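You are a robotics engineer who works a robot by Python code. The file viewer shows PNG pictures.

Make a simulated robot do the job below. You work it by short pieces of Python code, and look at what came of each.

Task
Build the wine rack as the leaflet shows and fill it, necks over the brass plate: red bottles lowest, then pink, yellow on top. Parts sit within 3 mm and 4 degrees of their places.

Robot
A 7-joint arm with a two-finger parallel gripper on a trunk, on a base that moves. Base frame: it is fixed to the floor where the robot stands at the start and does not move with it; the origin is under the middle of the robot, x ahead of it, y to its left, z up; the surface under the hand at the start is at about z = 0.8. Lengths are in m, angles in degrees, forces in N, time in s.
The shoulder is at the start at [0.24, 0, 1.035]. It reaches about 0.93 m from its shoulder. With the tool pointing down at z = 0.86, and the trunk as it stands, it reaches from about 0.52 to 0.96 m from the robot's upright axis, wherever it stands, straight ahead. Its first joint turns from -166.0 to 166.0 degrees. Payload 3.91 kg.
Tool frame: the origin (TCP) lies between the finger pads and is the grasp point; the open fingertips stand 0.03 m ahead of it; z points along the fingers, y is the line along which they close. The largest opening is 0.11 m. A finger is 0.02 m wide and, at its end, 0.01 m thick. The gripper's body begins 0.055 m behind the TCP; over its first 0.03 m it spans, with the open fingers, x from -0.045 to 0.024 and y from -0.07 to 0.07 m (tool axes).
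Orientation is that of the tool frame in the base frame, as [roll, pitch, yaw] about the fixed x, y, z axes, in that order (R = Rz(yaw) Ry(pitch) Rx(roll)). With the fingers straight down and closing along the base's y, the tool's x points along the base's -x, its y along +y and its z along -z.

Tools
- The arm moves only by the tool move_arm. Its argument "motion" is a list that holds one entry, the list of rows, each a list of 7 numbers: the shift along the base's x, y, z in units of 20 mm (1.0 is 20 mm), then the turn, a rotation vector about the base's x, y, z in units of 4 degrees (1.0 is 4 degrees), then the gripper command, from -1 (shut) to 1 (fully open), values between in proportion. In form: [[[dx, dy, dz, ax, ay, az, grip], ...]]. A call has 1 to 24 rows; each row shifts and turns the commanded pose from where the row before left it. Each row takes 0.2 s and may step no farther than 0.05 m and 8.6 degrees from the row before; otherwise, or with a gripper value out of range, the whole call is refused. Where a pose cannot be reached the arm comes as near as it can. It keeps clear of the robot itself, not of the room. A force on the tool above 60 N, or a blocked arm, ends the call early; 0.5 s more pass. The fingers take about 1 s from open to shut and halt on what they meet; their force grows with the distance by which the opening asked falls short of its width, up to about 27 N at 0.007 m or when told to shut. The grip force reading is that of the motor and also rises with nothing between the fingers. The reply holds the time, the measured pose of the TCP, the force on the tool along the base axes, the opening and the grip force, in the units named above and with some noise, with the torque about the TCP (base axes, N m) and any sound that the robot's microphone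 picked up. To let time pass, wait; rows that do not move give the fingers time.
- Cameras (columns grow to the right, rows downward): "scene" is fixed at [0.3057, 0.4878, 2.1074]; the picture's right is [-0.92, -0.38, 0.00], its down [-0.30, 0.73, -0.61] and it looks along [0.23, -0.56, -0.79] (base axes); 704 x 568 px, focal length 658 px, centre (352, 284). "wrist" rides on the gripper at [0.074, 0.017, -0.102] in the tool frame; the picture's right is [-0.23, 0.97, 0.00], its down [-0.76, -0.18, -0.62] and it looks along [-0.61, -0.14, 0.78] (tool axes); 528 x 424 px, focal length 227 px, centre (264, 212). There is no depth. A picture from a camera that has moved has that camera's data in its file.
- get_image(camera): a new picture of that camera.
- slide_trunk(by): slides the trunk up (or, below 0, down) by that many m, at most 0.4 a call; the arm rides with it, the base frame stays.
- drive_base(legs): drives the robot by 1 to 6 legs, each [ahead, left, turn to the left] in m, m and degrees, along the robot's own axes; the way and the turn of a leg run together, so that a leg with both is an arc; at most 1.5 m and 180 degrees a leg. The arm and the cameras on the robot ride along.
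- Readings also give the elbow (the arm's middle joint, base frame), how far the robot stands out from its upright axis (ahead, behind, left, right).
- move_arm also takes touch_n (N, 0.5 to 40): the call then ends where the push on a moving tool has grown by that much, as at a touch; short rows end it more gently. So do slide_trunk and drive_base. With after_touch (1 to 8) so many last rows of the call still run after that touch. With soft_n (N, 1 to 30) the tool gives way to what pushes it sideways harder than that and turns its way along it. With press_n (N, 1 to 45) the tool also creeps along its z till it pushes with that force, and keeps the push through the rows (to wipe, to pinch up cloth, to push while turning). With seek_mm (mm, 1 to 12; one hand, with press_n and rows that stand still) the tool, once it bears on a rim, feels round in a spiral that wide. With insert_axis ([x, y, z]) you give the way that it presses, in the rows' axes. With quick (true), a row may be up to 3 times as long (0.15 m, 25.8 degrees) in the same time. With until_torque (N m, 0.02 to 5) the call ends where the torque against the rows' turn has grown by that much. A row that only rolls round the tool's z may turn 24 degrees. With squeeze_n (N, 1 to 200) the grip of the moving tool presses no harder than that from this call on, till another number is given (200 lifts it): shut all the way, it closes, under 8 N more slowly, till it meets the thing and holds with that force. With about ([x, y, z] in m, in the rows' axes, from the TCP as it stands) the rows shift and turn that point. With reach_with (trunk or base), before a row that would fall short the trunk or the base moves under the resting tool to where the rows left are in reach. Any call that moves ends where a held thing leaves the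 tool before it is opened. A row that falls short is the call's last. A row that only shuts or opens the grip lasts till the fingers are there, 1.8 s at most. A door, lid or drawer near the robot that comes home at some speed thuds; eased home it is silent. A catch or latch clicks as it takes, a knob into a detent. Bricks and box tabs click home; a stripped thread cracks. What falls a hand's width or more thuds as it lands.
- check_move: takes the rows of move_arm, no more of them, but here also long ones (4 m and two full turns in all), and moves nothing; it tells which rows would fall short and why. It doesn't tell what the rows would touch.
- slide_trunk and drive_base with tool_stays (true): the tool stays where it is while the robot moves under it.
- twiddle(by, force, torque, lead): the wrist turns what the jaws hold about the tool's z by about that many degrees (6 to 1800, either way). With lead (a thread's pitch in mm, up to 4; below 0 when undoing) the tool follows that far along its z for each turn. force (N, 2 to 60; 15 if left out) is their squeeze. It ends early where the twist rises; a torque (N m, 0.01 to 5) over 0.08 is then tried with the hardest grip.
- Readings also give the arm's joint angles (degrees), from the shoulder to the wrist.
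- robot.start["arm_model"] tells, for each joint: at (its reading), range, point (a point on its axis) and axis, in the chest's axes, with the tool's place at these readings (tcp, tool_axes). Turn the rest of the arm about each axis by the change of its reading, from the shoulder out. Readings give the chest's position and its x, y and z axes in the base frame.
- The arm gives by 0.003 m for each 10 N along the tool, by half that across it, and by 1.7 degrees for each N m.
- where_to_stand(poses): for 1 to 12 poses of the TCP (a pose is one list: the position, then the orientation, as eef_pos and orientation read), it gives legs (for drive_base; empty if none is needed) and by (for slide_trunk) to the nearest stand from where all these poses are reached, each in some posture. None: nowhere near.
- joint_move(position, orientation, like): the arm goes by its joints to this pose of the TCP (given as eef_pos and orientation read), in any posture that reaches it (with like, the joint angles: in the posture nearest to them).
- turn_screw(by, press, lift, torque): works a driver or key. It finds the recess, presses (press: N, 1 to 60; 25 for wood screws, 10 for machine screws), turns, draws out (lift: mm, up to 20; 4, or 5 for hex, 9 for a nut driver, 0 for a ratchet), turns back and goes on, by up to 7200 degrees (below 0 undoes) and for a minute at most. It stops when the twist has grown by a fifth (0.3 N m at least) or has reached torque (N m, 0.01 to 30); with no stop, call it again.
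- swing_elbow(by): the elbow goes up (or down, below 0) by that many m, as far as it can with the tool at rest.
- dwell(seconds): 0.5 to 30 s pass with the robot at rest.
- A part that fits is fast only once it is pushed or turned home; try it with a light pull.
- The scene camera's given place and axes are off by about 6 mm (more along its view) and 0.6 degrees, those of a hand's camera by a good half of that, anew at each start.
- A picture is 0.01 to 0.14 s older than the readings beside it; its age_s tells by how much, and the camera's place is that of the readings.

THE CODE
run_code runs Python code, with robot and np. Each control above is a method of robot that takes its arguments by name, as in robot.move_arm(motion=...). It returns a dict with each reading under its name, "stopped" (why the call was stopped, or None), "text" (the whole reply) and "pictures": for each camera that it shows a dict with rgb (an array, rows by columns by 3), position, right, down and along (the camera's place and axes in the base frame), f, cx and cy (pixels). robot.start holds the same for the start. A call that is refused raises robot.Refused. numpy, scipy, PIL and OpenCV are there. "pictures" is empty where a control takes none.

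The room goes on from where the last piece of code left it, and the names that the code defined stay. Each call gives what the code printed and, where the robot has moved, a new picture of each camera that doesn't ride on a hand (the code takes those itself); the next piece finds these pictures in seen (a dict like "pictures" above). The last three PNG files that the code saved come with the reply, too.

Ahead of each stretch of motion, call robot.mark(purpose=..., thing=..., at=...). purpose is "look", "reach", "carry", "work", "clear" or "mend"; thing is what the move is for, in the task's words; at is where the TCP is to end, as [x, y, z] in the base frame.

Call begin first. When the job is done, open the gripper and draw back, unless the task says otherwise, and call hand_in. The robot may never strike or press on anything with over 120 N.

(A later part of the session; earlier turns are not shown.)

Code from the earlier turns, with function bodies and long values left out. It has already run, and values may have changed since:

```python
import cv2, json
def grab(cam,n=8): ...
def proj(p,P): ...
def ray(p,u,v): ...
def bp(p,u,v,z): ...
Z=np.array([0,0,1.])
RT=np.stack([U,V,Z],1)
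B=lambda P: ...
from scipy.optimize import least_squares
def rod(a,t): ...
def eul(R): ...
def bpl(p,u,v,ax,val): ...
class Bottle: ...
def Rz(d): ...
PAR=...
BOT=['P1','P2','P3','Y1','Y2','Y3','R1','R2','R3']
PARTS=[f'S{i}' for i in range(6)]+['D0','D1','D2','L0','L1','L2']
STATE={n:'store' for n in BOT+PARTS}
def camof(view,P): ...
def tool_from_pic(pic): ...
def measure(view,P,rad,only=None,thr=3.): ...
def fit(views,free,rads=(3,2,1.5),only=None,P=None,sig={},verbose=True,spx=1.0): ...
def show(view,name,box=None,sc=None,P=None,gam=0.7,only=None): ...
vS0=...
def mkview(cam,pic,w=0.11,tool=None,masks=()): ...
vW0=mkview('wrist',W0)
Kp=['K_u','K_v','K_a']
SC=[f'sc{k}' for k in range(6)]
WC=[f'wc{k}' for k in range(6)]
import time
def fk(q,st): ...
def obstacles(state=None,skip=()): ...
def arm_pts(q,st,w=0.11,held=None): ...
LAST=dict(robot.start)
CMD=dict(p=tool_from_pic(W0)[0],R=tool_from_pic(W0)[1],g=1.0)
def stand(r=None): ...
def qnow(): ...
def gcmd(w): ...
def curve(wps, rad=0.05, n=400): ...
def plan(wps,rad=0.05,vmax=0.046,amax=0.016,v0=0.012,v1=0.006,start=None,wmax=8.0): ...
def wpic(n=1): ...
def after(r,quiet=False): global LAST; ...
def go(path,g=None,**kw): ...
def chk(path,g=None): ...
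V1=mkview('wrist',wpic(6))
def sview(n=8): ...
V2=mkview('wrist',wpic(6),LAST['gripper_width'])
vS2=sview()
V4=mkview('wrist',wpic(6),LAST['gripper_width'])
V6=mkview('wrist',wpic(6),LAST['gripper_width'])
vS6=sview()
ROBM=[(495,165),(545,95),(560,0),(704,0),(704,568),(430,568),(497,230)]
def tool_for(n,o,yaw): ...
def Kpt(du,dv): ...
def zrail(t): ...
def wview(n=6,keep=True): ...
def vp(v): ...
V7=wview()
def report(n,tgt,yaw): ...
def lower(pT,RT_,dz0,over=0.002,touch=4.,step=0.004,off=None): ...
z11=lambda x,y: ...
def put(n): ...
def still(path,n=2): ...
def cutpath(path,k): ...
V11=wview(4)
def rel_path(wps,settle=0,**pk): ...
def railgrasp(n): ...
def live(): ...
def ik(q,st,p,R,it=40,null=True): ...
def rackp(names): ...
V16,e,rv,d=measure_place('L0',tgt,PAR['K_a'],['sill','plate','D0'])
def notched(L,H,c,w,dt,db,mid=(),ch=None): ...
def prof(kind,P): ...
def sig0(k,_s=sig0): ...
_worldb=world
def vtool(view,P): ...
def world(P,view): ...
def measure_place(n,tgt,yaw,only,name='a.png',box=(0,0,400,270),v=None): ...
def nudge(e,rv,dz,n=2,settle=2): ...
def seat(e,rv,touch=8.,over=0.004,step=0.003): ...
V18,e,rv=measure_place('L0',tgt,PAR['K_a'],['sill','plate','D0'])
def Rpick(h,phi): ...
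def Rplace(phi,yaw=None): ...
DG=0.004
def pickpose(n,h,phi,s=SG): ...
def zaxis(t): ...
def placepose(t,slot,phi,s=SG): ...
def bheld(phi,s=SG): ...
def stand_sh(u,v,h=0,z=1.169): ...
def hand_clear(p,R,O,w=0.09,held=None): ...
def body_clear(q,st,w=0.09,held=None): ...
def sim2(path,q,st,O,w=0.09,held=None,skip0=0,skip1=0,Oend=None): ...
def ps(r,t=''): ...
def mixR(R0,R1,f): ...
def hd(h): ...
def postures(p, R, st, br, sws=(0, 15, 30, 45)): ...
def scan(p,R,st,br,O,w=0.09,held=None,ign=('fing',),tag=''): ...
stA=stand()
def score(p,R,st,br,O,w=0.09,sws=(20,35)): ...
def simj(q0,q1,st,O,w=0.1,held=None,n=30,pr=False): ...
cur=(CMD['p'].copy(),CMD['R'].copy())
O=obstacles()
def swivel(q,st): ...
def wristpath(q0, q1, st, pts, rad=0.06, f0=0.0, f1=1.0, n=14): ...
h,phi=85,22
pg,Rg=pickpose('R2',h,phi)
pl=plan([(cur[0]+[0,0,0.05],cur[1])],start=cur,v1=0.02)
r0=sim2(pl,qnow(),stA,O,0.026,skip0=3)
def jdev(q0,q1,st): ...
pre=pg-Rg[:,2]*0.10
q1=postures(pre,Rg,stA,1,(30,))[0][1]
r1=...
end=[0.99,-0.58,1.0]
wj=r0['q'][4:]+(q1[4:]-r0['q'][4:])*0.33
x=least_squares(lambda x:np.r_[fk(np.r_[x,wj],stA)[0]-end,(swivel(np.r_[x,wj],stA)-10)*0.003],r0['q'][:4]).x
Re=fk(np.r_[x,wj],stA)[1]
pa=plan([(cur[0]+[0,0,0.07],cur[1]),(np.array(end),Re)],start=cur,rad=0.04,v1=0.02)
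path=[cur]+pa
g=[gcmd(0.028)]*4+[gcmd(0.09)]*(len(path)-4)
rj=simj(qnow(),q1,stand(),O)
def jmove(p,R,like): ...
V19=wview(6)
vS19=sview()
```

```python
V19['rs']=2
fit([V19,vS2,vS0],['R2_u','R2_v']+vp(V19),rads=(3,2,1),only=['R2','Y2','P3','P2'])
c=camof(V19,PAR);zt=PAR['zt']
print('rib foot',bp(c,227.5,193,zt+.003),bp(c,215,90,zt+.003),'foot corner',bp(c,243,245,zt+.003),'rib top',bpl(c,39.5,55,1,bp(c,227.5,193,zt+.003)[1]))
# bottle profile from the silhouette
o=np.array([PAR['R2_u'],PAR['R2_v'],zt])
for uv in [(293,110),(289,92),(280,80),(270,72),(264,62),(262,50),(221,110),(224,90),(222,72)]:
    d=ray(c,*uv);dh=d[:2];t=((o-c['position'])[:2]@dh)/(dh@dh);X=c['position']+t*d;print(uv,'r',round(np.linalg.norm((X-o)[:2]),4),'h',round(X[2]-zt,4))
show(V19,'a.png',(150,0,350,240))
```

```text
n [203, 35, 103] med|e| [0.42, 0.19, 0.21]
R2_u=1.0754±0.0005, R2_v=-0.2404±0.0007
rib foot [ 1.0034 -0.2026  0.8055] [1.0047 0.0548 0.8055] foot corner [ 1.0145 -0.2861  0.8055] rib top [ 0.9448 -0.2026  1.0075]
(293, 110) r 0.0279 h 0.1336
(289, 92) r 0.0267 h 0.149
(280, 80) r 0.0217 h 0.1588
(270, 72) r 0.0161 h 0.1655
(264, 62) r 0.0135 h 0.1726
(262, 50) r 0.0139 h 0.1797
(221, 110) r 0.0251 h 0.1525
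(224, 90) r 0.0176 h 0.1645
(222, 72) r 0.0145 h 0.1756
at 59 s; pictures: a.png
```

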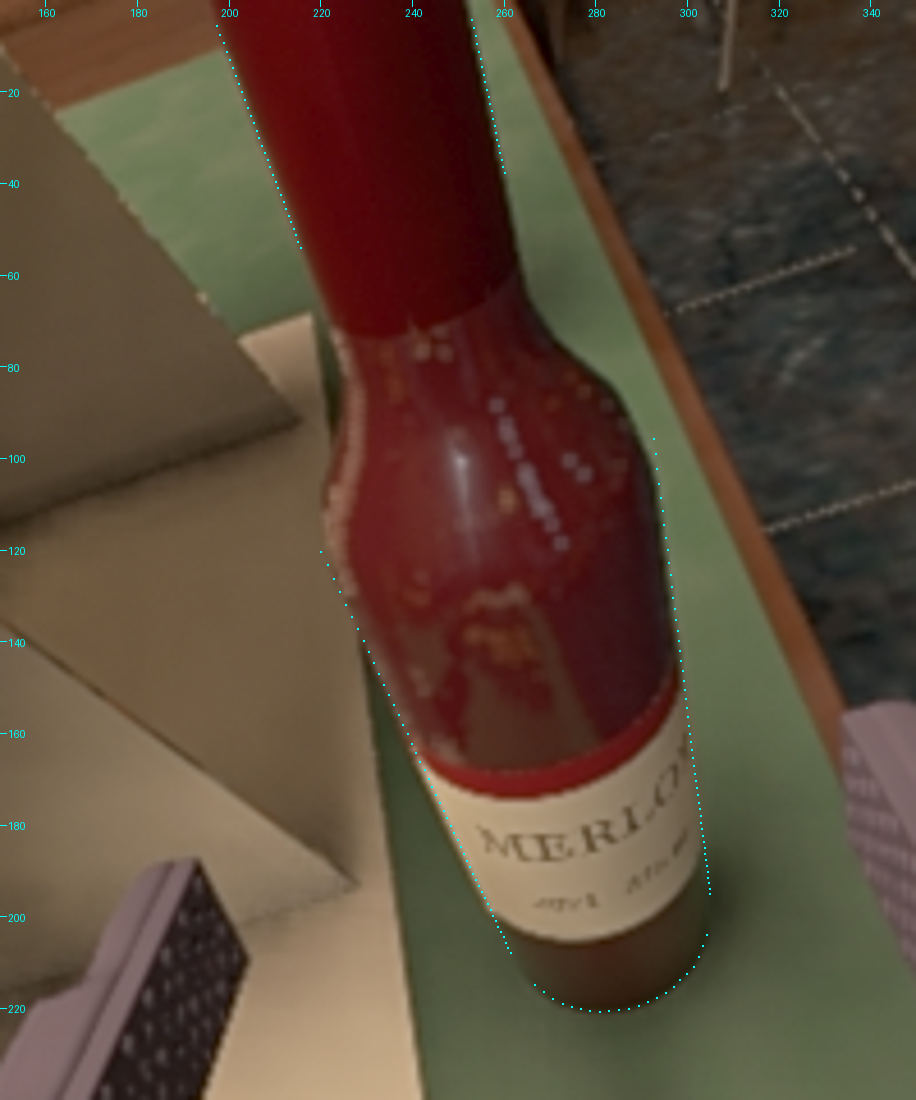

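```python
PAR.update(bb=0.145,bs=0.172);SG=0.093
def pickpose(n,h,phi,s=None):
    R=Rpick(h,phi);return np.array([PAR[n+'_u'],PAR[n+'_v'],PAR['zt']+(s or SG)])-R[:,2]*DG,R
def placepose(t,slot,phi,s=None):
    R=Rplace(phi);return Kpt(PAR['bH']/2-(s or SG),slot*PAR['bp'])+[0,0,zaxis(t)]-R[:,2]*DG,R
def bheld(phi,s=None):
    t=np.radians(phi);ax=np.array([np.cos(t),0,-np.sin(t)]);o=np.array([0,0,DG])-ax*(s or SG)
    c=np.linspace(0,2*np.pi,9)[:-1];e=np.cross(ax,[0,1,0]);ring=0.029*(np.cos(c)[:,None]*e+np.sin(c)[:,None]*np.array([0,1,0]))
    return [(o+ax*np.linspace(0.03,0.14,7)[:,None],0.029),(o+ring,0.0),(o+ax*np.linspace(0.17,0.22,4)[:,None],0.015)]
_obst=obstacles
def obstacles(state=None,skip=()):
    O=_obst(state,skip);a=np.arctan2(1.004-0.945,0.202)
    nrm=np.array([np.cos(a),0,np.sin(a)]);fr=np.array([-0.865,0,0.5])
    def rib(X):
        d=np.maximum.reduce([(X-[1.004,0,0.805])@nrm,(X-[0.829,0,0.802])@fr,np.minimum(abs(X[:,1]+0.2026),abs(X[:,1]-0.055))-0.002]);return d
    O['rib']=rib;return O
stc=stand();pg,Rg=pickpose('R2',85,22)
pin=plan([(pg,Rg)],vmax=0.03,v1=0.004);O=obstacles(skip=['R2']);r2=sim2(pin,qnow(),stc,O);ps(r2,'in')
pp,Rp=placepose(0,-1,22)
for a,b in (([0.0,-0.11,0.10],[0.01,0.03,0.13]),([0.01,-0.12,0.11],[0.02,0.03,0.12])):
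    pc=plan([(pg+[0,0,0.025],Rg),(pg+a,mixR(Rg,Rp,0.04)),(pp+b,mixR(Rg,Rp,0.95)),(pp+[0,0,0.035],Rp)],start=(pg,Rg),rad=[0.015,0.07,0.07],v0=0.006,wmax=8.4)
    r3=sim2(pc,r2['q'],stc,O,0.058,bheld(22),skip0=4,skip1=3);ps(r3,'carry')
    r4=sim2(plan([(pp,Rp)],start=pc[-1]),r3['q'],stc,O,0.066,skip1=9);ps(r4,'down');print(swivel(r4['q'],stc))
print(r3['Q'].round(0))
```

```text
in {'q': [40.0, 87.0, -119.0, 66.0, 1.0, 55.0, -109.0], 'worst': (0.03, 'wrist', 'D0', 5), 'self': (0.127, 'upper', 'self', 0), 'err': np.float64(0.0), 'dq': 2, 'n': 6, 'lim': 28}
carry {'q': [77.0, 95.0, -105.0, 84.0, -87.0, 54.0, -172.0], 'worst': (0.031, 'held', 'D0', 7), 'self': (0.071, 'upper', 'self', 17), 'err': np.float64(0.0073), 'dq': 11, 'n': 22, 'lim': 0}
down {'q': [75.0, 94.0, -109.0, 82.0, -87.0, 50.0, -172.0], 'worst': (0.037, 'fore', 'Y3', 2), 'self': (0.085, 'upper', 'self', 0), 'err': np.float64(0.0067), 'dq': 2, 'n': 3, 'lim': 0}
16.833520478514362
carry {'q': [77.0, 95.0, -105.0, 84.0, -87.0, 54.0, -172.0], 'worst': (0.038, 'held', 'D0', 7), 'self': (0.075, 'upper', 'self', 17), 'err': np.float64(0.0073), 'dq': 13, 'n': 22, 'lim': 0}
down {'q': [75.0, 94.0, -109.0, 82.0, -87.0, 50.0, -172.0], 'worst': (0.037, 'fore', 'Y3', 2), 'self': (0.085, 'upper', 'self', 0), 'err': np.float64(0.0067), 'dq': 2, 'n': 3, 'lim': 0}
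16.833520478518555
[[  40.   88. -119.   67.    1.   55. -108.]
 [  42.   91. -118.   68.    2.   56. -107.]
 [  43.   93. -118.   66.    1.   61. -107.]
 [  45.   95. -118.   63.    1.   66. -107.]
 [  45.   97. -118.   59.   -1.   73. -109.]
 [  45.   99. -119.   55.   -5.   78. -114.]
 [  45.  100. -120.   54.   -9.   81. -120.]
 [  45.  102. -120.   53.  -13.   82. -125.]
 [  46.  103. -121.   53.  -16.   82. -131.]
 [  47.  105. -122.   54.  -20.   82. -137.]
 [  48.  106. -122.   56.  -24.   80. -143.]
 [  50.  108. -122.   59.  -28.   77. -148.]
 [  52.  110. -122.   62.  -32.   74. -154.]
 [  54.  111. -121.   65.  -36.   71. -158.]
 [  58.  111. -119.   69.  -43.   67. -162.]
 [  61.  111. -116.   72.  -50.   64. -165.]
 [  65.  110. -112.   76.  -58.   61. -168.]
 [  69.  108. -110.   79.  -66.   57. -171.]
 [  74.  100. -104.   82.  -78.   58. -172.]
 [  76.   91.  -97.   83.  -90.   62. -172.]
 [  77.   92. -100.   84.  -90.   58. -172.]
 [  77.   95. -105.   84.  -87.   54. -172.]]
at 59 s; pictures: none, as the robot has not moved
```

```python
pp,Rp=placepose(0,1,22)
for a,b in (([0.0,-0.11,0.11],[0.01,0.0,0.12]),([0.01,-0.13,0.115],[0.02,-0.0,0.11])):
    pc=plan([(pg+[0,0,0.025],Rg),(pg+a,mixR(Rg,Rp,0.04)),(pp+b,mixR(Rg,Rp,0.95)),(pp+[0,0,0.035],Rp)],start=(pg,Rg),rad=[0.015,0.07,0.07],v0=0.006,wmax=8.4)
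    r3=sim2(pc,r2['q'],stc,O,0.058,bheld(22),skip0=4,skip1=3);ps(r3,'carry')
    r4=sim2(plan([(pp,Rp)],start=pc[-1]),r3['q'],stc,O,0.066,skip1=9);ps(r4,'down');print(swivel(r4['q'],stc))
def bottle_rel(n,tool=None):
    p,R=tool or tool_from_pic(wpic());return R.T@(np.array([PAR[n+'_u'],PAR[n+'_v'],PAR['zt']+SG])-p)
pin=still(plan([(pg-[0,0.001,0.003],Rg)],vmax=0.03,v1=0.004),1)
r=go(pin);print('bottle in tool frame',bottle_rel('R2'))
V20=wview(6);V20['rs']=2;show(V20,'a.png',sc=2)
```

```text
carry {'q': [66.0, 109.0, -117.0, 102.0, -89.0, 42.0, -143.0], 'worst': (0.04, 'held', 'D0', 8), 'self': (0.072, 'upper', 'self', 16), 'err': np.float64(0.0), 'dq': 9, 'n': 21, 'lim': 9}
down {'q': [64.0, 106.0, -120.0, 101.0, -93.0, 40.0, -141.0], 'worst': (0.065, 'cam', 'L0', 2), 'self': (0.08, 'upper', 'self', 0), 'err': np.float64(0.0), 'dq': 2, 'n': 3, 'lim': 16}
32.382439727986274
carry {'q': [65.0, 110.0, -118.0, 102.0, -88.0, 41.0, -143.0], 'worst': (0.041, 'wrist', 'D0', 0), 'self': (0.074, 'upper', 'self', 18), 'err': np.float64(0.0), 'dq': 9, 'n': 22, 'lim': 9}
down {'q': [64.0, 107.0, -121.0, 101.0, -93.0, 39.0, -141.0], 'worst': (0.065, 'cam', 'L0', 2), 'self': (0.08, 'upper', 'self', 0), 'err': np.float64(0.0), 'dq': 2, 'n': 3, 'lim': 15}
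33.597668010276905
t 61.0 stop None p [ 1.0734 -0.2454  0.8994] err mm [-1.6 -0.4  5.3] deg [ 0.12  0.22 -0.07] F [0.3 0.6 0.1] M [ 0.02 -0.   -0.01] w 0.0899 gf 0.1 
   q [40.4, 87.3, -118.6, 66.6, 0.6, 55.1, -108.3] elbow [ 0.749 -0.535  1.136] stand [ 0.2171 -0.3205 -0.5296  1.1692] {"joints allow a turn about the tool's z of": [300.0, -90.0]}
bottle in tool frame [-0.0016  0.0015  0.0063]
at 61 s; pictures: scene, a.png
```

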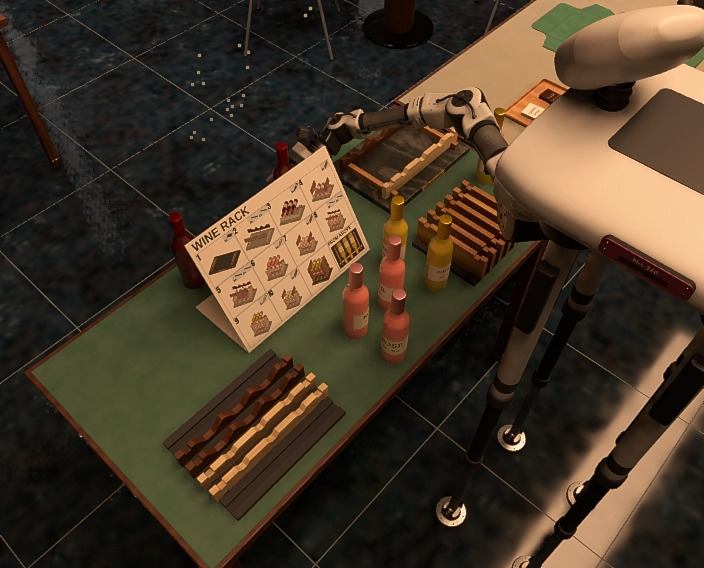

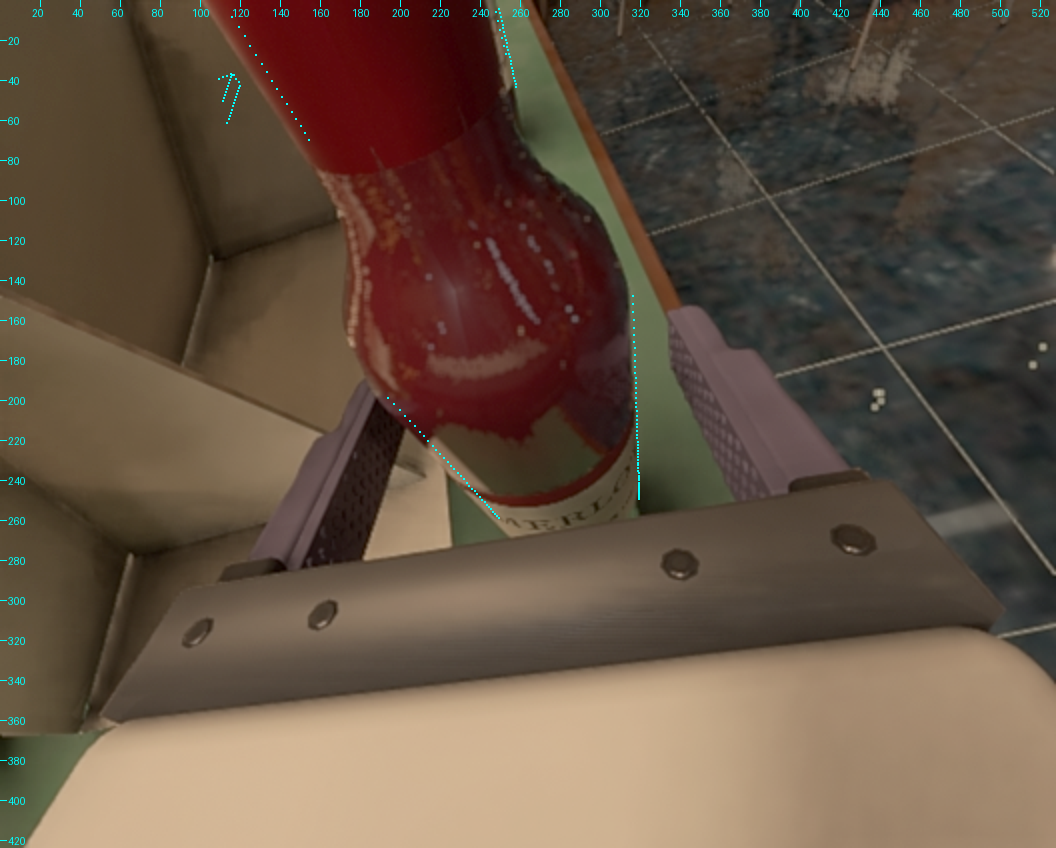

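```python
r=go([(CMD['p'],CMD['R'])],-1.0)
def bsegs(s,cam):
    if not s.edges: return np.zeros((0,2,3))
    d=cam-s.o;h=d@s.ax;d=d-s.ax*h;L=np.linalg.norm(d);e1=d/L;e2=np.cross(s.ax,e1);out=[]
    for r,h0,h1 in((s.r,0.008,s.hb-0.008),(s.rn,s.hn+0.006,s.H-0.004)):
        c=min(r/L,1);sn=np.sqrt(1-c*c)
        for g in(-1,1):
            q=s.o+r*(c*e1+g*sn*e2);out.append([q+s.ax*h0,q+s.ax*h1])
    for r,hh,t in((s.rn-0.0005,s.H,np.linspace(0,2*np.pi,17)),(s.r-0.001,0.0005,np.linspace(0,2*np.pi,17)),(s.rn+0.0002,s.hc,np.linspace(-1.1,1.1,9))):
        C=s.o+s.ax*hh+r*(np.cos(t)[:,None]*e1+np.sin(t)[:,None]*e2);out+=[[C[i],C[i+1]] for i in range(len(t)-1)]
    return np.array(out)
Bottle.segs=bsegs
if not hasattr(Bottle,'_init0'): Bottle._init0=Bottle.__init__
def binit(s,name,o,ax,P,edges=True): s._init0(name,o,ax,P,edges);s.hc=P['bc']
Bottle.__init__=binit;PAR['bc']=0.1735;PAR['bs']=0.170
def globalfit(views,extra=(),**kw):
    wv=[v for v in views if v['cam']=='wrist'];VPl=sum([vp(v) for v in wv],[])
    fr=SC+WC+['zt','pt','lH','mt','br','bn','bH','bc']+['MS_u','MS_v','MR_u','MR_v','MS_a','MR_a']+Kp+[n+s for n in PARTS for s in('_u','_v','_a')]+[n+s for n in BOT for s in('_u','_v')]+VPl+list(extra)
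    fit(views,fr,rads=(1.5,1.,0.8),verbose=False,**kw)
    print({k:round(PAR[k],4) for k in SC+WC+['zt','pt','lH','mt','br','bn','bH','bc']+Kp+[n+s for n in BOT for s in('_u','_v')]+list(extra)})
    print((np.array([PAR[k] for k in VPl]).reshape(-1,6)*[1e3,1e3,1e3,1,1,1]).round(2))
t0=time.time()
GV=[vW0,V1,V2,V4,V6,V7,V11,V16,V18,V19,V20,vS0,vS2,vS6]
globalfit(GV,['hD0_x','hD0_y','hD0_z','hL0_x','hL0_y','hL0_z']+rackp(['D0']));print(time.time()-t0)
show(V20,'a.png',sc=2)
```

```text
t 62.4 stop None p [ 1.074  -0.2455  0.8997] err mm [-1.1 -0.4  5.7] deg [ 0.14  0.26 -0.1 ] F [ 0.6 -0.3  0.5] M [-0.03  0.01  0.02] w 0.0576 gf 27.4 
   q [40.3, 87.3, -118.6, 66.5, 0.6, 55.1, -108.3] elbow [ 0.749 -0.535  1.136] stand [ 0.2171 -0.3204 -0.5296  1.1692] {'mean force': [0.46, -0.04, 0.13], "joints allow a turn about the tool's z of": [300.0, -90.0]}
{'sc0': 0.0022, 'sc1': -0.0016, 'sc2': 0.0, 'sc3': -0.3735, 'sc4': 0.0162, 'sc5': -0.0506, 'wc0': 0.0002, 'wc1': -0.0032, 'wc2': -0.0, 'wc3': 0.2291, 'wc4': -0.092, 'wc5': 0.5736, 'zt': 0.8015, 'pt': 0.0187, 'lH': 0.0219, 'mt': 0.0045, 'br': 0.029, 'bn': 0.0142, 'bH': 0.2342, 'bc': 0.1745, 'K_u': 0.9787, 'K_v': -0.5912, 'K_a': -0.3299, 'P1_u': 0.5781, 'P1_v': -0.0859, 'P2_u': 0.6872, 'P2_v': -0.0781, 'P3_u': 0.677, 'P3_v': -0.1911, 'Y1_u': 0.6322, 'Y1_v': -0.3132, 'Y2_u': 0.7477, 'Y2_v': -0.2872, 'Y3_u': 0.7557, 'Y3_v': -0.7042, 'R1_u': 0.6565, 'R1_v': -0.7224, 'R2_u': 1.0753, 'R2_v': -0.2399, 'R3_u': 1.0813, 'R3_v': 0.0823, 'hD0_x': -0.0363, 'hD0_y': -0.0001, 'hD0_z': 0.0435, 'hL0_x': -0.042, 'hL0_y': -0.0, 'hL0_z': 0.0472, 'kD0_u': 1.0569, 'kD0_v': -0.5916, 'kD0_z': 0.8264, 'kD0_a': -0.3703}
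[[-0.01  0.24 -0.46  0.01  0.    0.05]
 [ 0.02 -0.23  0.22  0.01  0.03  0.02]
 [ 0.05  0.01  0.18 -0.    0.   -0.05]
 [-0.5   0.05 -0.23  0.   -0.   -0.01]
 [ 0.02  0.47 -0.05  0.03  0.   -0.01]
 [ 0.42 -0.09 -0.49 -0.01 -0.03 -0.02]
 [ 0.17 -0.06  0.07  0.01 -0.02  0.  ]
 [-0.02 -0.45  0.7   0.    0.04 -0.01]
 [-0.18  0.11 -0.12  0.01 -0.01 -0.  ]
 [-0.31  0.09  0.07  0.01 -0.01  0.01]
 [ 0.33 -0.07  0.01  0.    0.   -0.01]]
55.298255920410156
at 62 s; pictures: scene, a.png
```

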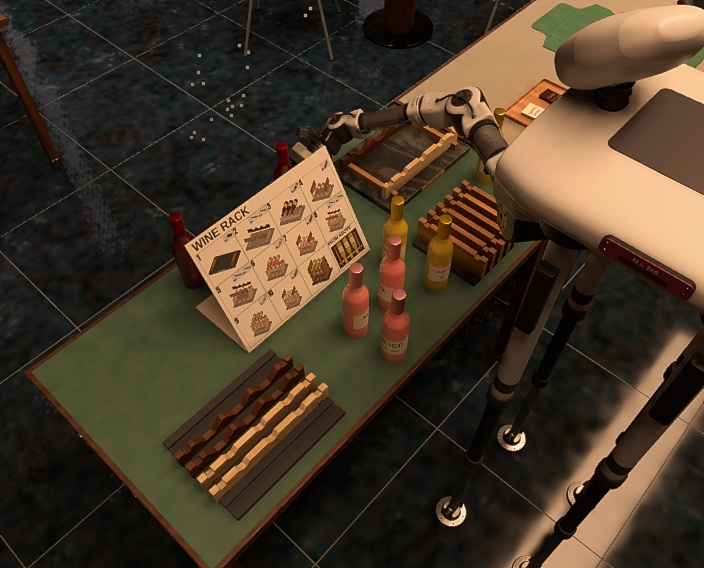

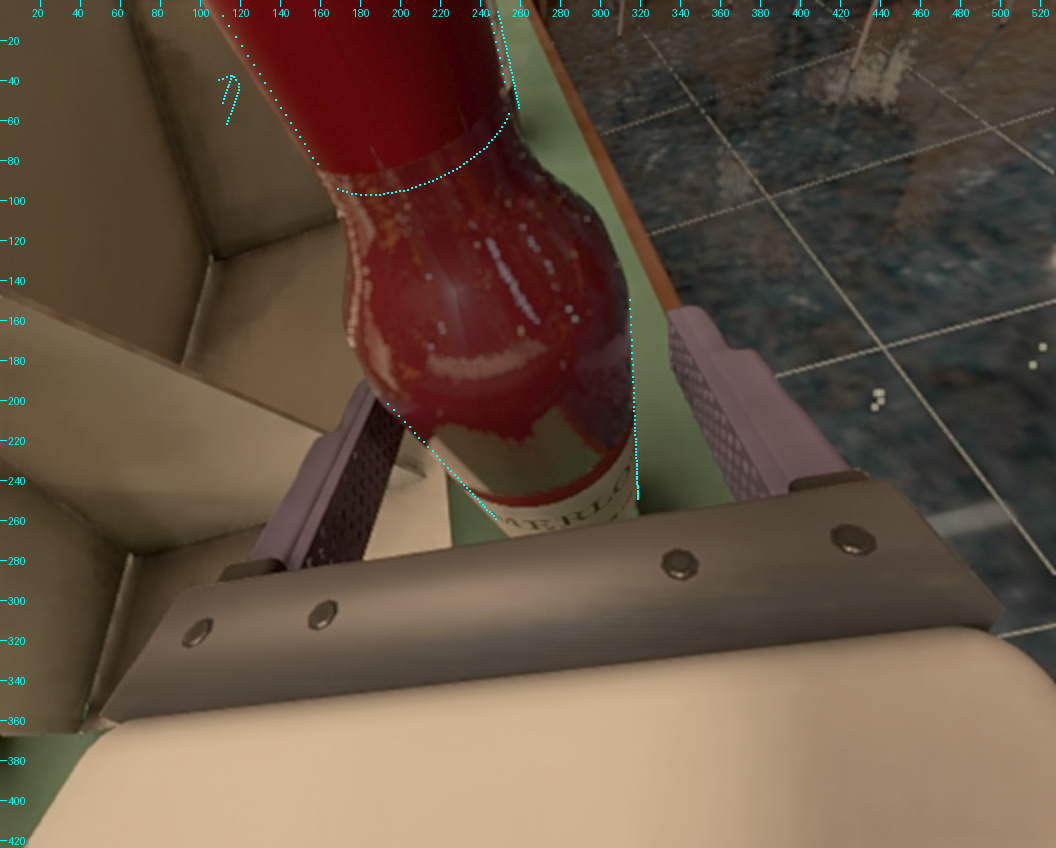

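```python
PAR['bc']=0.177;V20['rs']=4;V19['rs']=2.5
fit([V19,V20],['R2_u','R2_v','bc','bn']+vp(V19)+vp(V20),rads=(2,1.5,1),only=['R2'])
def takeb(n):
    p,R=tool_from_pic(wpic());o=R.T@(np.array([PAR[n+'_u'],PAR[n+'_v'],PAR['zt']])-p);ax=R.T@Z;s=-o[0]/ax[0];c=o+ax*s;h='h'+n
    PAR.update({h+'_s':s,h+'_y':0.,h+'_z':c[2],h+'_t':-np.degrees(np.arcsin(ax[2])),h+'_b':0.});STATE[n]='hand';print('in hand s',round(s,4),'c',c,'ax',ax)
def bottle_now(n,tool=None):
    p,R=tool or tool_from_pic(wpic());h='h'+n;P=PAR
    ax=rod([0,0,1],np.radians(P[h+'_b']))@np.array([np.cos(np.radians(P[h+'_t'])),0,-np.sin(np.radians(P[h+'_t']))]);o=np.array([0,P[h+'_y'],P[h+'_z']])+ax*(P['bH']/2-P[h+'_s'])
    return p+R@o,R@ax
def btarget(t,slot): return Kpt(0,slot*PAR['bp'])+[0,0,zaxis(t)]
def btool(n,t,slot):
    h='h'+n;R=Rplace(PAR[h+'_t'])@rod([0,0,1],-np.radians(PAR[h+'_b']));c,_=bottle_now(n,(np.zeros(3),R));return btarget(t,slot)-c,R
takeb('R2')
pp,Rp=btool('R2',0,1);p0_,R0_=CMD['p'].copy(),CMD['R'].copy()
pc=plan([(p0_+[0,0,0.025],R0_),(p0_+[0.005,-0.12,0.115],mixR(R0_,Rp,0.04)),(pp+[0.015,0,0.115],mixR(R0_,Rp,0.95)),(pp+[0,0,0.03],Rp)],rad=[0.015,0.07,0.07],v0=0.006,v1=0.004,wmax=8.4)
O=obstacles();r3=sim2(pc,qnow(),stand(),O,0.058,bheld(22),skip0=4,skip1=3);ps(r3,'carry');pc=still(pc,24-len(pc) if len(pc)>=22 else 2)
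assert 'every row' in chk(pc) and r3['worst'][0]>0.028
robot.mark(purpose='carry',thing='red bottle',at=B(pp).tolist())
r=go(pc)
V21=wview(6);V21['rs']=4;show(V21,'a.png',sc=2.4)
vS21=sview();show(vS21,'b.png',(320,60,500,220))
```

```text
n [130, 108] med|e| [0.28, 0.3]
R2_u=1.0752±0.0004, R2_v=-0.2408±0.0005, bc=0.1782±0.0005, bn=0.0141±0.0001
in hand s 0.0963 c [0.     0.0009 0.0052] ax [ 0.9279 -0.0048 -0.3727]
carry {'q': [66.0, 109.0, -118.0, 102.0, -90.0, 41.0, -143.0], 'worst': (0.039, 'wrist', 'D0', 0), 'self': (0.072, 'upper', 'self', 17), 'err': np.float64(0.0), 'dq': 9, 'n': 22, 'lim': 9}
check: every row is in reach
t 67.7 stop None p [ 0.9973 -0.5115  0.9141] err mm [-0.7 -0.3  3.8] deg [ 0.01  0.03 -0.14] F [-0.3 -0.5 -6. ] M [-0.01  0.08 -0.01] w 0.0576 gf 26.2 
   q [68.2, 105.6, -113.2, 102.9, -93.1, 45.9, -142.8] elbow [ 0.616 -0.639  1.251] stand [ 0.2178 -0.3215 -0.5296  1.1699] {'mean force': [-0.12, -0.11, -6.7], "joints allow a turn about the tool's z of": [320.0, -30.0]}
at 68 s; pictures: scene, a.png, b.png
```

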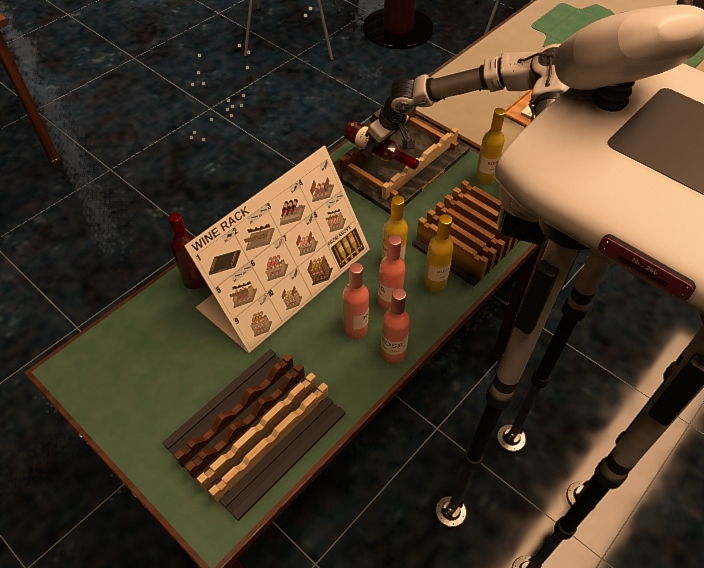

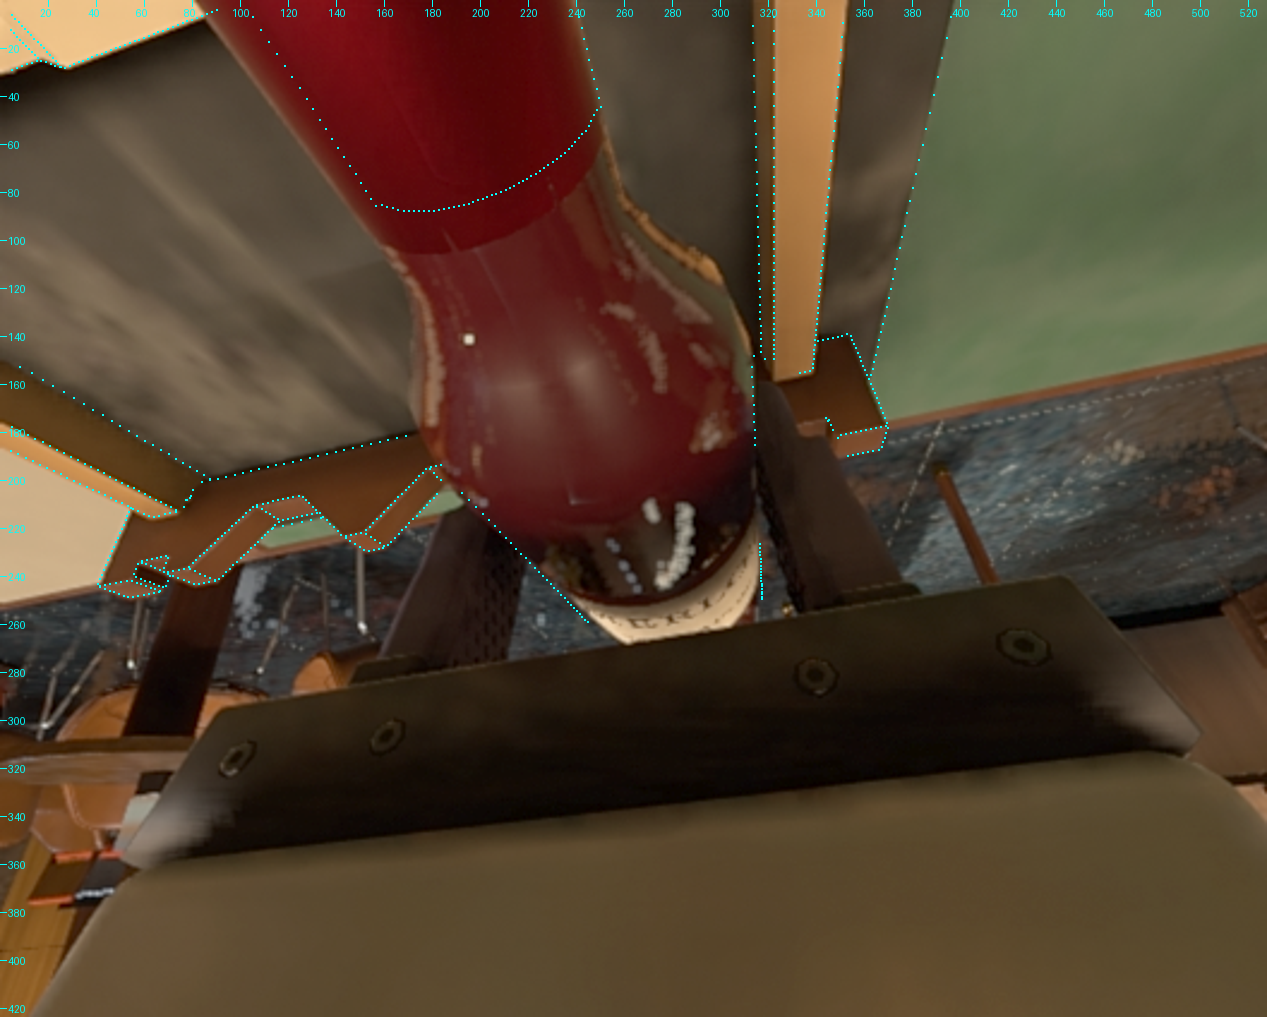

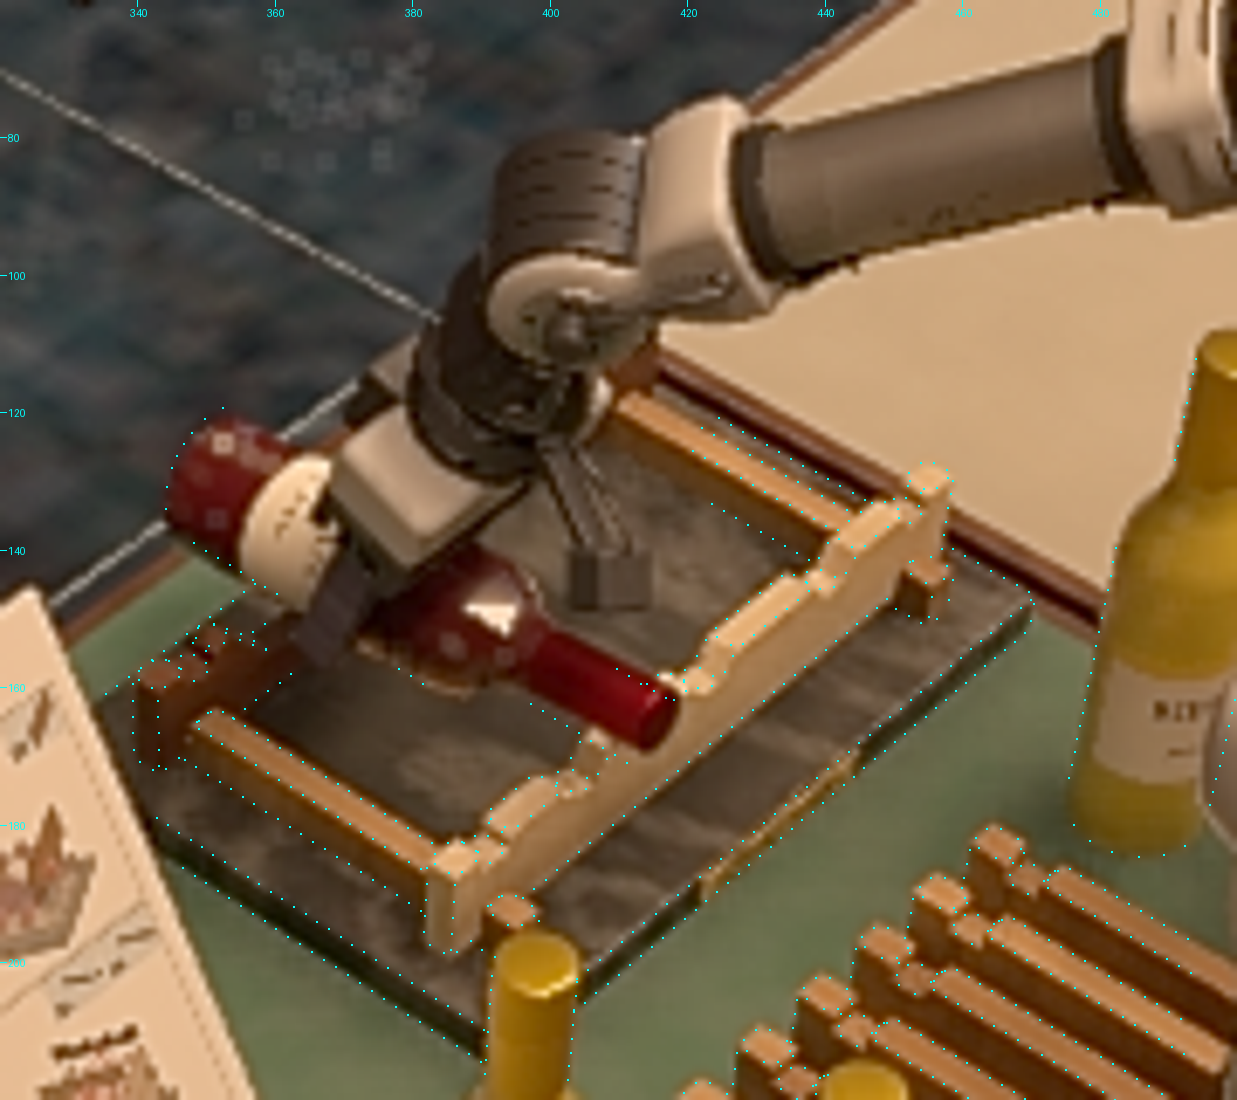

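```python
def sview_b(n=8):
    v=mkview('scene',grab('scene',n));v['tool']=tool_from_pic(wpic());v['p'],v['R']=v['tool'];v['w']=LAST['gripper_width']
    cam=camof(v,PAR)
    for nm,X,r in arm_pts(qnow(),stand(),v['w']):
        if nm in('palm',): X=X@np.eye(3)
        uv=proj(cam,X);d=(X-cam['position'])@cam['along'];rr=(r+0.003)*cam['f']/d;t=np.linspace(0,2*np.pi,12)
        v['masks'].append(cv2.convexHull((uv[:,None]+rr[:,None,None]*np.c_[np.cos(t),np.sin(t)]).reshape(-1,2).astype(np.float32))[:,0])
    v['nog']=True;return v
def world(P,view):
    W=_worldb(P,vtool(view,P))
    return [s for s in W if s.name!='g'] if view.get('nog') else W
vS21=sview_b()
BH=lambda n:['h'+n+s for s in('_s','_y','_z','_t','_b')]
def fitb(n,views,ts):
    best=None;h='h'+n
    for t in ts:
        Q=dict(PAR);Q[h+'_t']=t
        fit(views,BH(n),rads=(2,1.5,1,0.7),only=[n],P=Q,sig={h+'_s':0.002,h+'_y':0.0007,h+'_z':0.002,h+'_t':3,h+'_b':0.5},verbose=False)
        sc=sum(measure(v,Q,0.35*v.get('rs',1)+0.3,[n])['w'].sum() for v in views)
        print(t,round(sc),[round(Q[k],4) for k in BH(n)])
        if best is None or sc>best[0]: best=(sc,Q)
    PAR.update({k:best[1][k] for k in BH(n)})
fitb('R2',[V21,vS21],(24,26,28))
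print(bottle_now('R2'),btarget(0,1))
show(V21,'a.png',sc=2.4);show(vS21,'b.png',(320,80,470,200))
```

```text
24 108 [0.0968, -0.0, 0.0059, 25.6156, -0.0337]
26 98 [0.096, 0.0, 0.0055, 26.126, 0.0106]
28 96 [0.0964, 0.0, 0.0055, 26.1384, 0.0115]
(array([ 0.9792, -0.5114,  0.91  ]), array([-0.9978,  0.0077,  0.0656])) [ 0.9791 -0.5111  0.8755]
at 68 s; pictures: a.png, b.png
```

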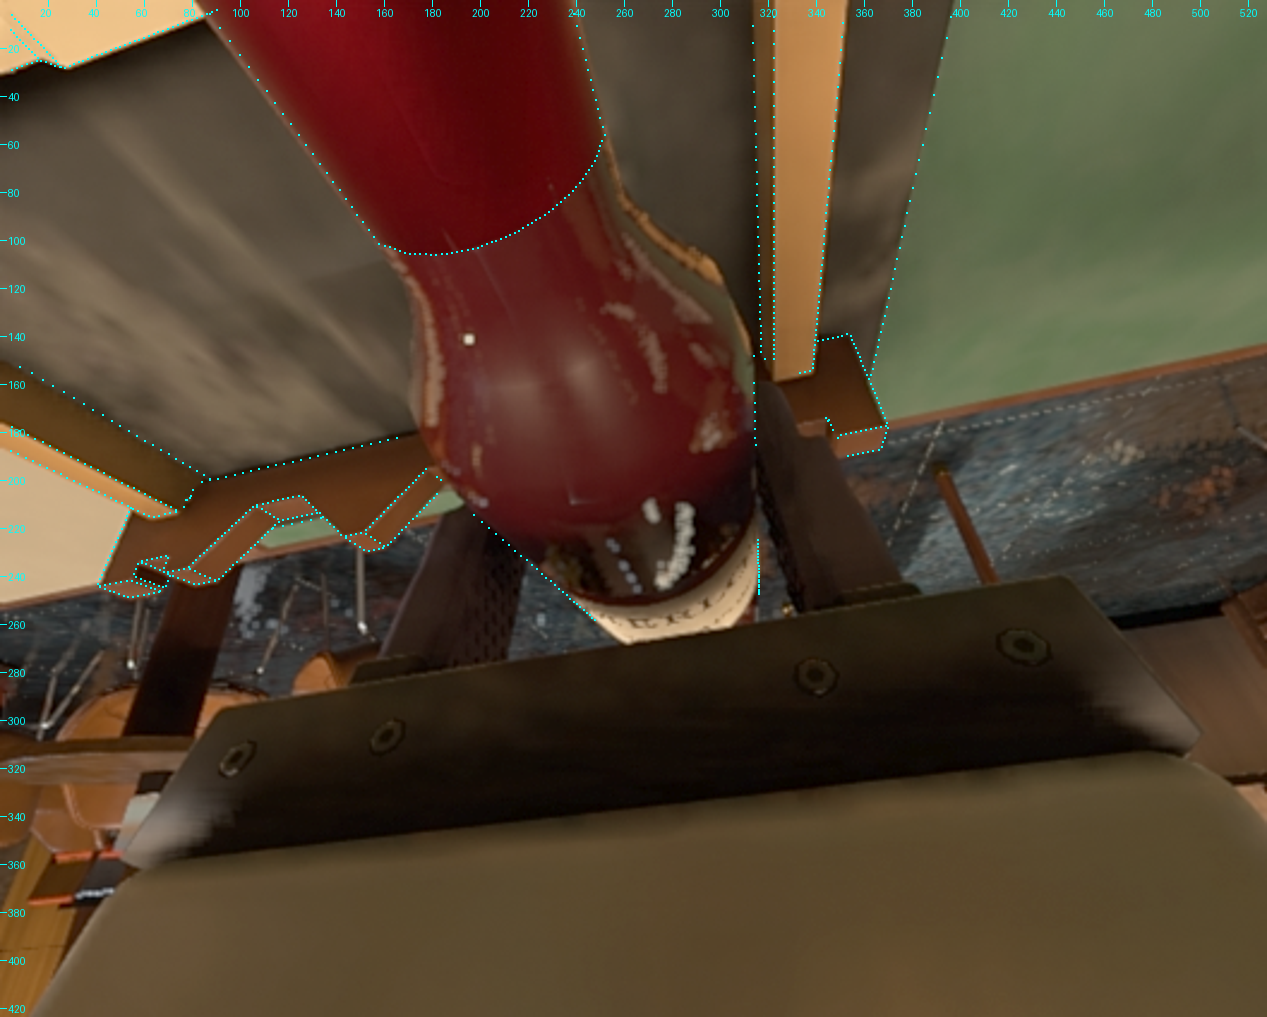

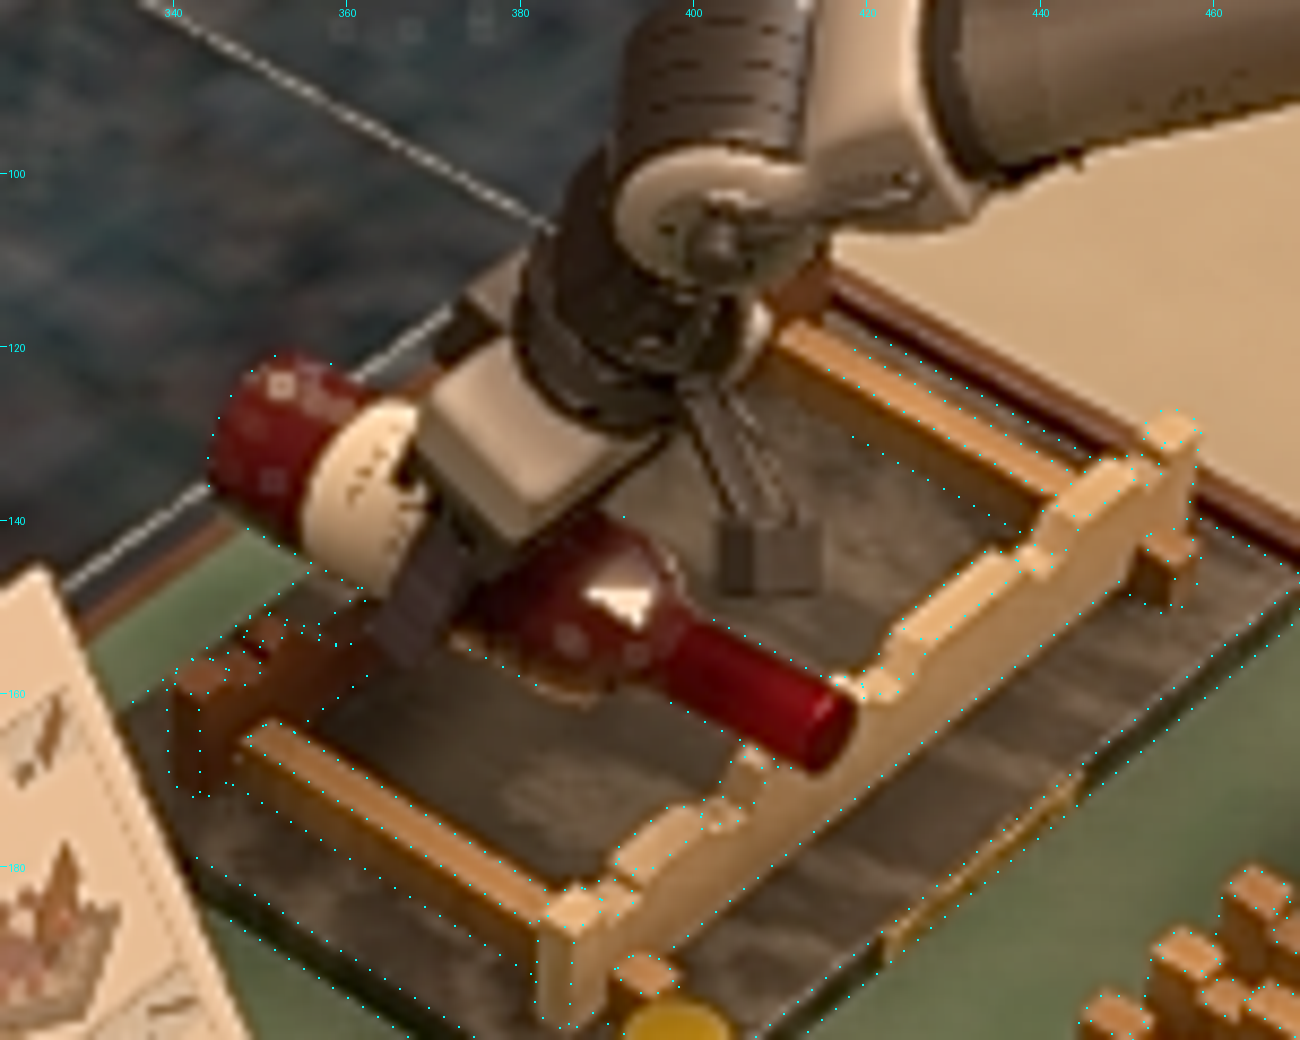

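```python
def breport(n,t,slot):
    c,ax=bottle_now(n);e=c-btarget(t,slot);a=Rz(-PAR['K_a'])@ax
    print(n,'off mm',(e*1e3).round(1),'yaw',round(np.degrees(-a[1]),2),'neck up',round(np.degrees(a[2]),2));return e
def laydown(n,t,slot,over=0.003,touch=8.):
    pp,Rp=btool(n,t,slot);p,R=tool_from_pic(wpic());dp=CMD['p']-p;dR=CMD['R']@R.T;dz=p[2]-pp[2]
    R1=dR@Rp;pc=pp+dp
    path=[(CMD['p']+(pc+[0,0,dz*0.7]-CMD['p'])*0.7,mixR(CMD['R'],R1,0.6)),(pc+[0,0,dz*0.5],R1)]
    zs=np.arange(dz*0.5-0.004,-over-0.002,-0.004);zs[-1]=max(zs[-1],-over)
    path+=[(pc+[0,0,z],R1) for z in zs]
    if zs[-1]>-over+0.001: path.append((pc+[0,0,-over],R1))
    r=go(still(path,2),touch_n=touch)
    if r['stopped']:
        pm,_=tool_from_pic(wpic());CMD['p']=np.array([CMD['p'][0],CMD['p'][1],pm[2]-0.002])
    breport(n,t,slot);return r
r=laydown('R2',0,1)
V22=wview(6);V22['rs']=4;fitb('R2',[V22],(PAR['hR2_t']-1,PAR['hR2_t']+1));breport('R2',0,1);show(V22,'a.png',sc=2)
```

```text
t 70.1 stop stopped in row 8: the force on the tool changed by as much as was asked; the commanded pose now lies on the row's line, as far along as the tool got p [ 0.9967 -0.5104  0.8826] err mm [-1.   0.4  8.6] deg [-0.16 -0.37 -0.01] F [-0.6 -0.  -6.3] M [-0.01 -0.03 -0.06] w 0.0576 gf 26.7 
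   q [68.3, 102.8, -116.3, 103.9, -102.8, 40.8, -136.7] elbow [ 0.614 -0.641  1.23 ] stand [ 0.2176 -0.3216 -0.5242  1.1699] {"joints allow a turn about the tool's z of": [360.0, -40.0], 'stopped in row 8': "the force on the tool changed by as much as was asked; the commanded pose now lies on the row's line, as far along as the tool got"}
R2 off mm [-0.3  0.7  1.7] yaw 0.13 neck up -0.4
24.615619059922302 76 [0.0968, -0.0001, 0.0058, 25.4865, -0.0426]
26.615619059922302 71 [0.0957, 0.0002, 0.0054, 26.2016, 0.1911]
R2 off mm [-0.3  0.7  1.7] yaw 0.14 neck up -0.53
at 70 s; pictures: scene, a.png
```

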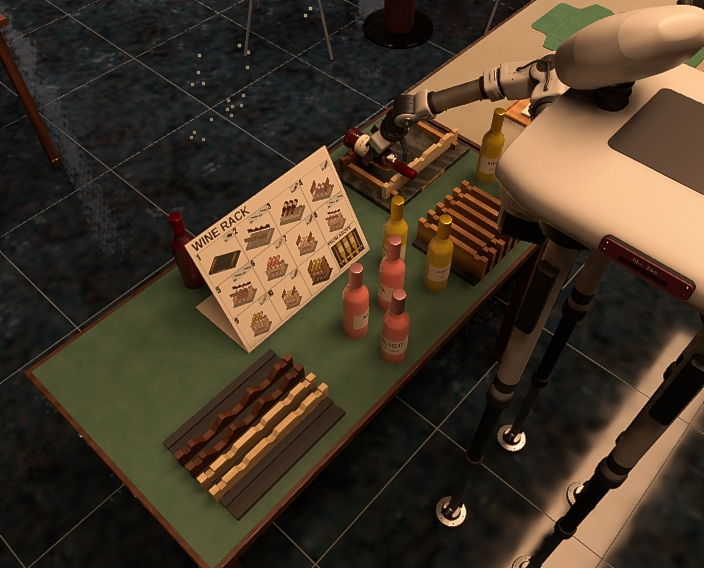

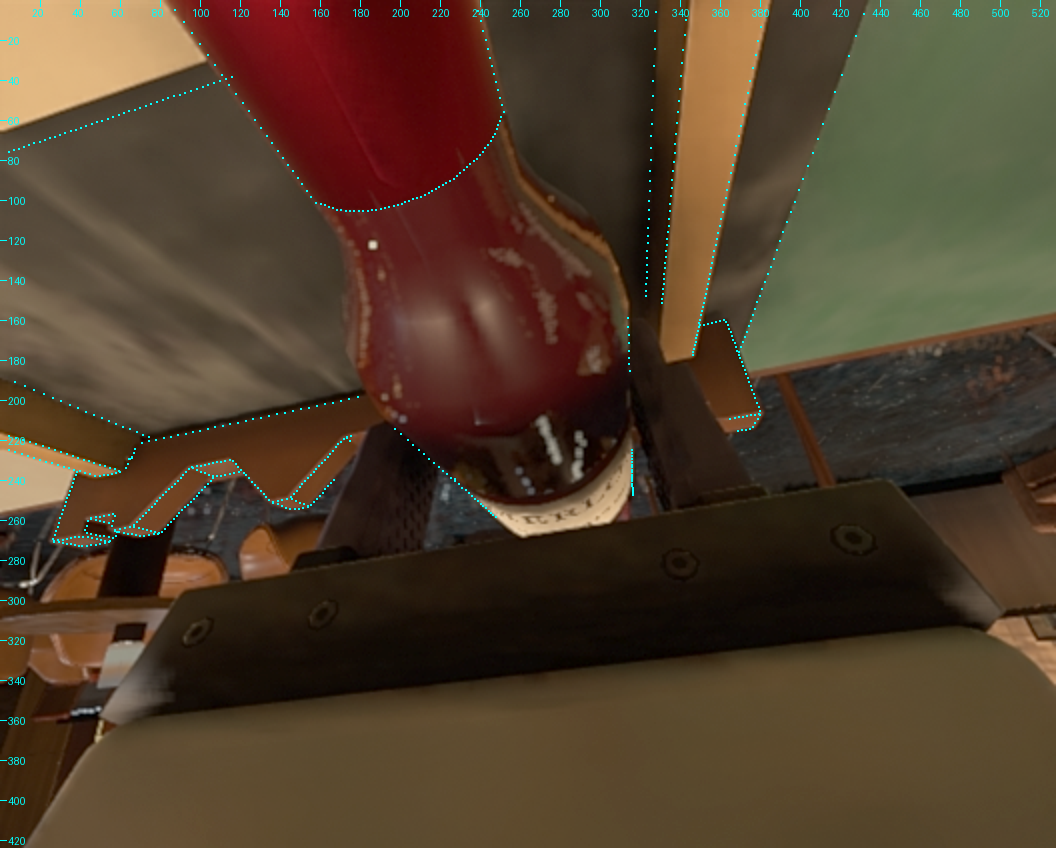

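```python
p_,R_=CMD['p'],CMD['R']
r=go([(p_+[0.0003,-0.0005,-0.002],R_),(p_+[0.0003,-0.0005,-0.0035],R_),(p_+[0.0003,-0.0005,-0.0035],R_),(p_+[0.0003,-0.0005,-0.0035],R_)])
breport('R2',0,1)
V23=wview(6);V23['rs']=2;show(V23,'a.png',sc=2)
Q=dict(PAR);fit([V23,V21,V18,vS21],rackp(['L0','D0'])+vp(V23)+vp(V21),P=Q,only=['L0','D0','sill','plate'],rads=(3,2,1));print([round(PAR[k],4) for k in rackp(['L0','D0'])])
```

```text
t 70.9 stop None p [ 0.9997 -0.5117  0.8822] err mm [ 1.7 -0.4  5. ] deg [-0.26 -0.26  0.06] F [-0.1 -1.4 -4.6] M [-0.01  0.01 -0.02] w 0.0576 gf 27.1 
   q [68.1, 102.7, -116.3, 103.7, -102.8, 40.8, -136.8] elbow [ 0.615 -0.643  1.235] stand [ 0.2176 -0.3215 -0.535   1.17  ] {'mean force': [-0.64, -0.61, -5.3], "joints allow a turn about the tool's z of": [360.0, -40.0]}
R2 off mm [ 2.8 -0.6  1.2] yaw 0.21 neck up -0.42
n [437, 491, 547, 328] med|e| [0.23, 0.27, 0.15, 0.15]
kL0_u=0.9019±0.0004, kL0_v=-0.5922±0.0009, kL0_z=0.8251±0.0011, kL0_a=-0.1937±0.1482, kD0_u=1.0567±0.0002, kD0_v=-0.5918±0.0001, kD0_z=0.8263±0.0001, kD0_a=-0.1635±0.0980
[np.float64(0.9014), np.float64(-0.5909), np.float64(0.8277), np.float64(-0.1988), 1.0569, -0.5916, 0.8264, -0.3703]
at 71 s; pictures: scene, a.png
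```

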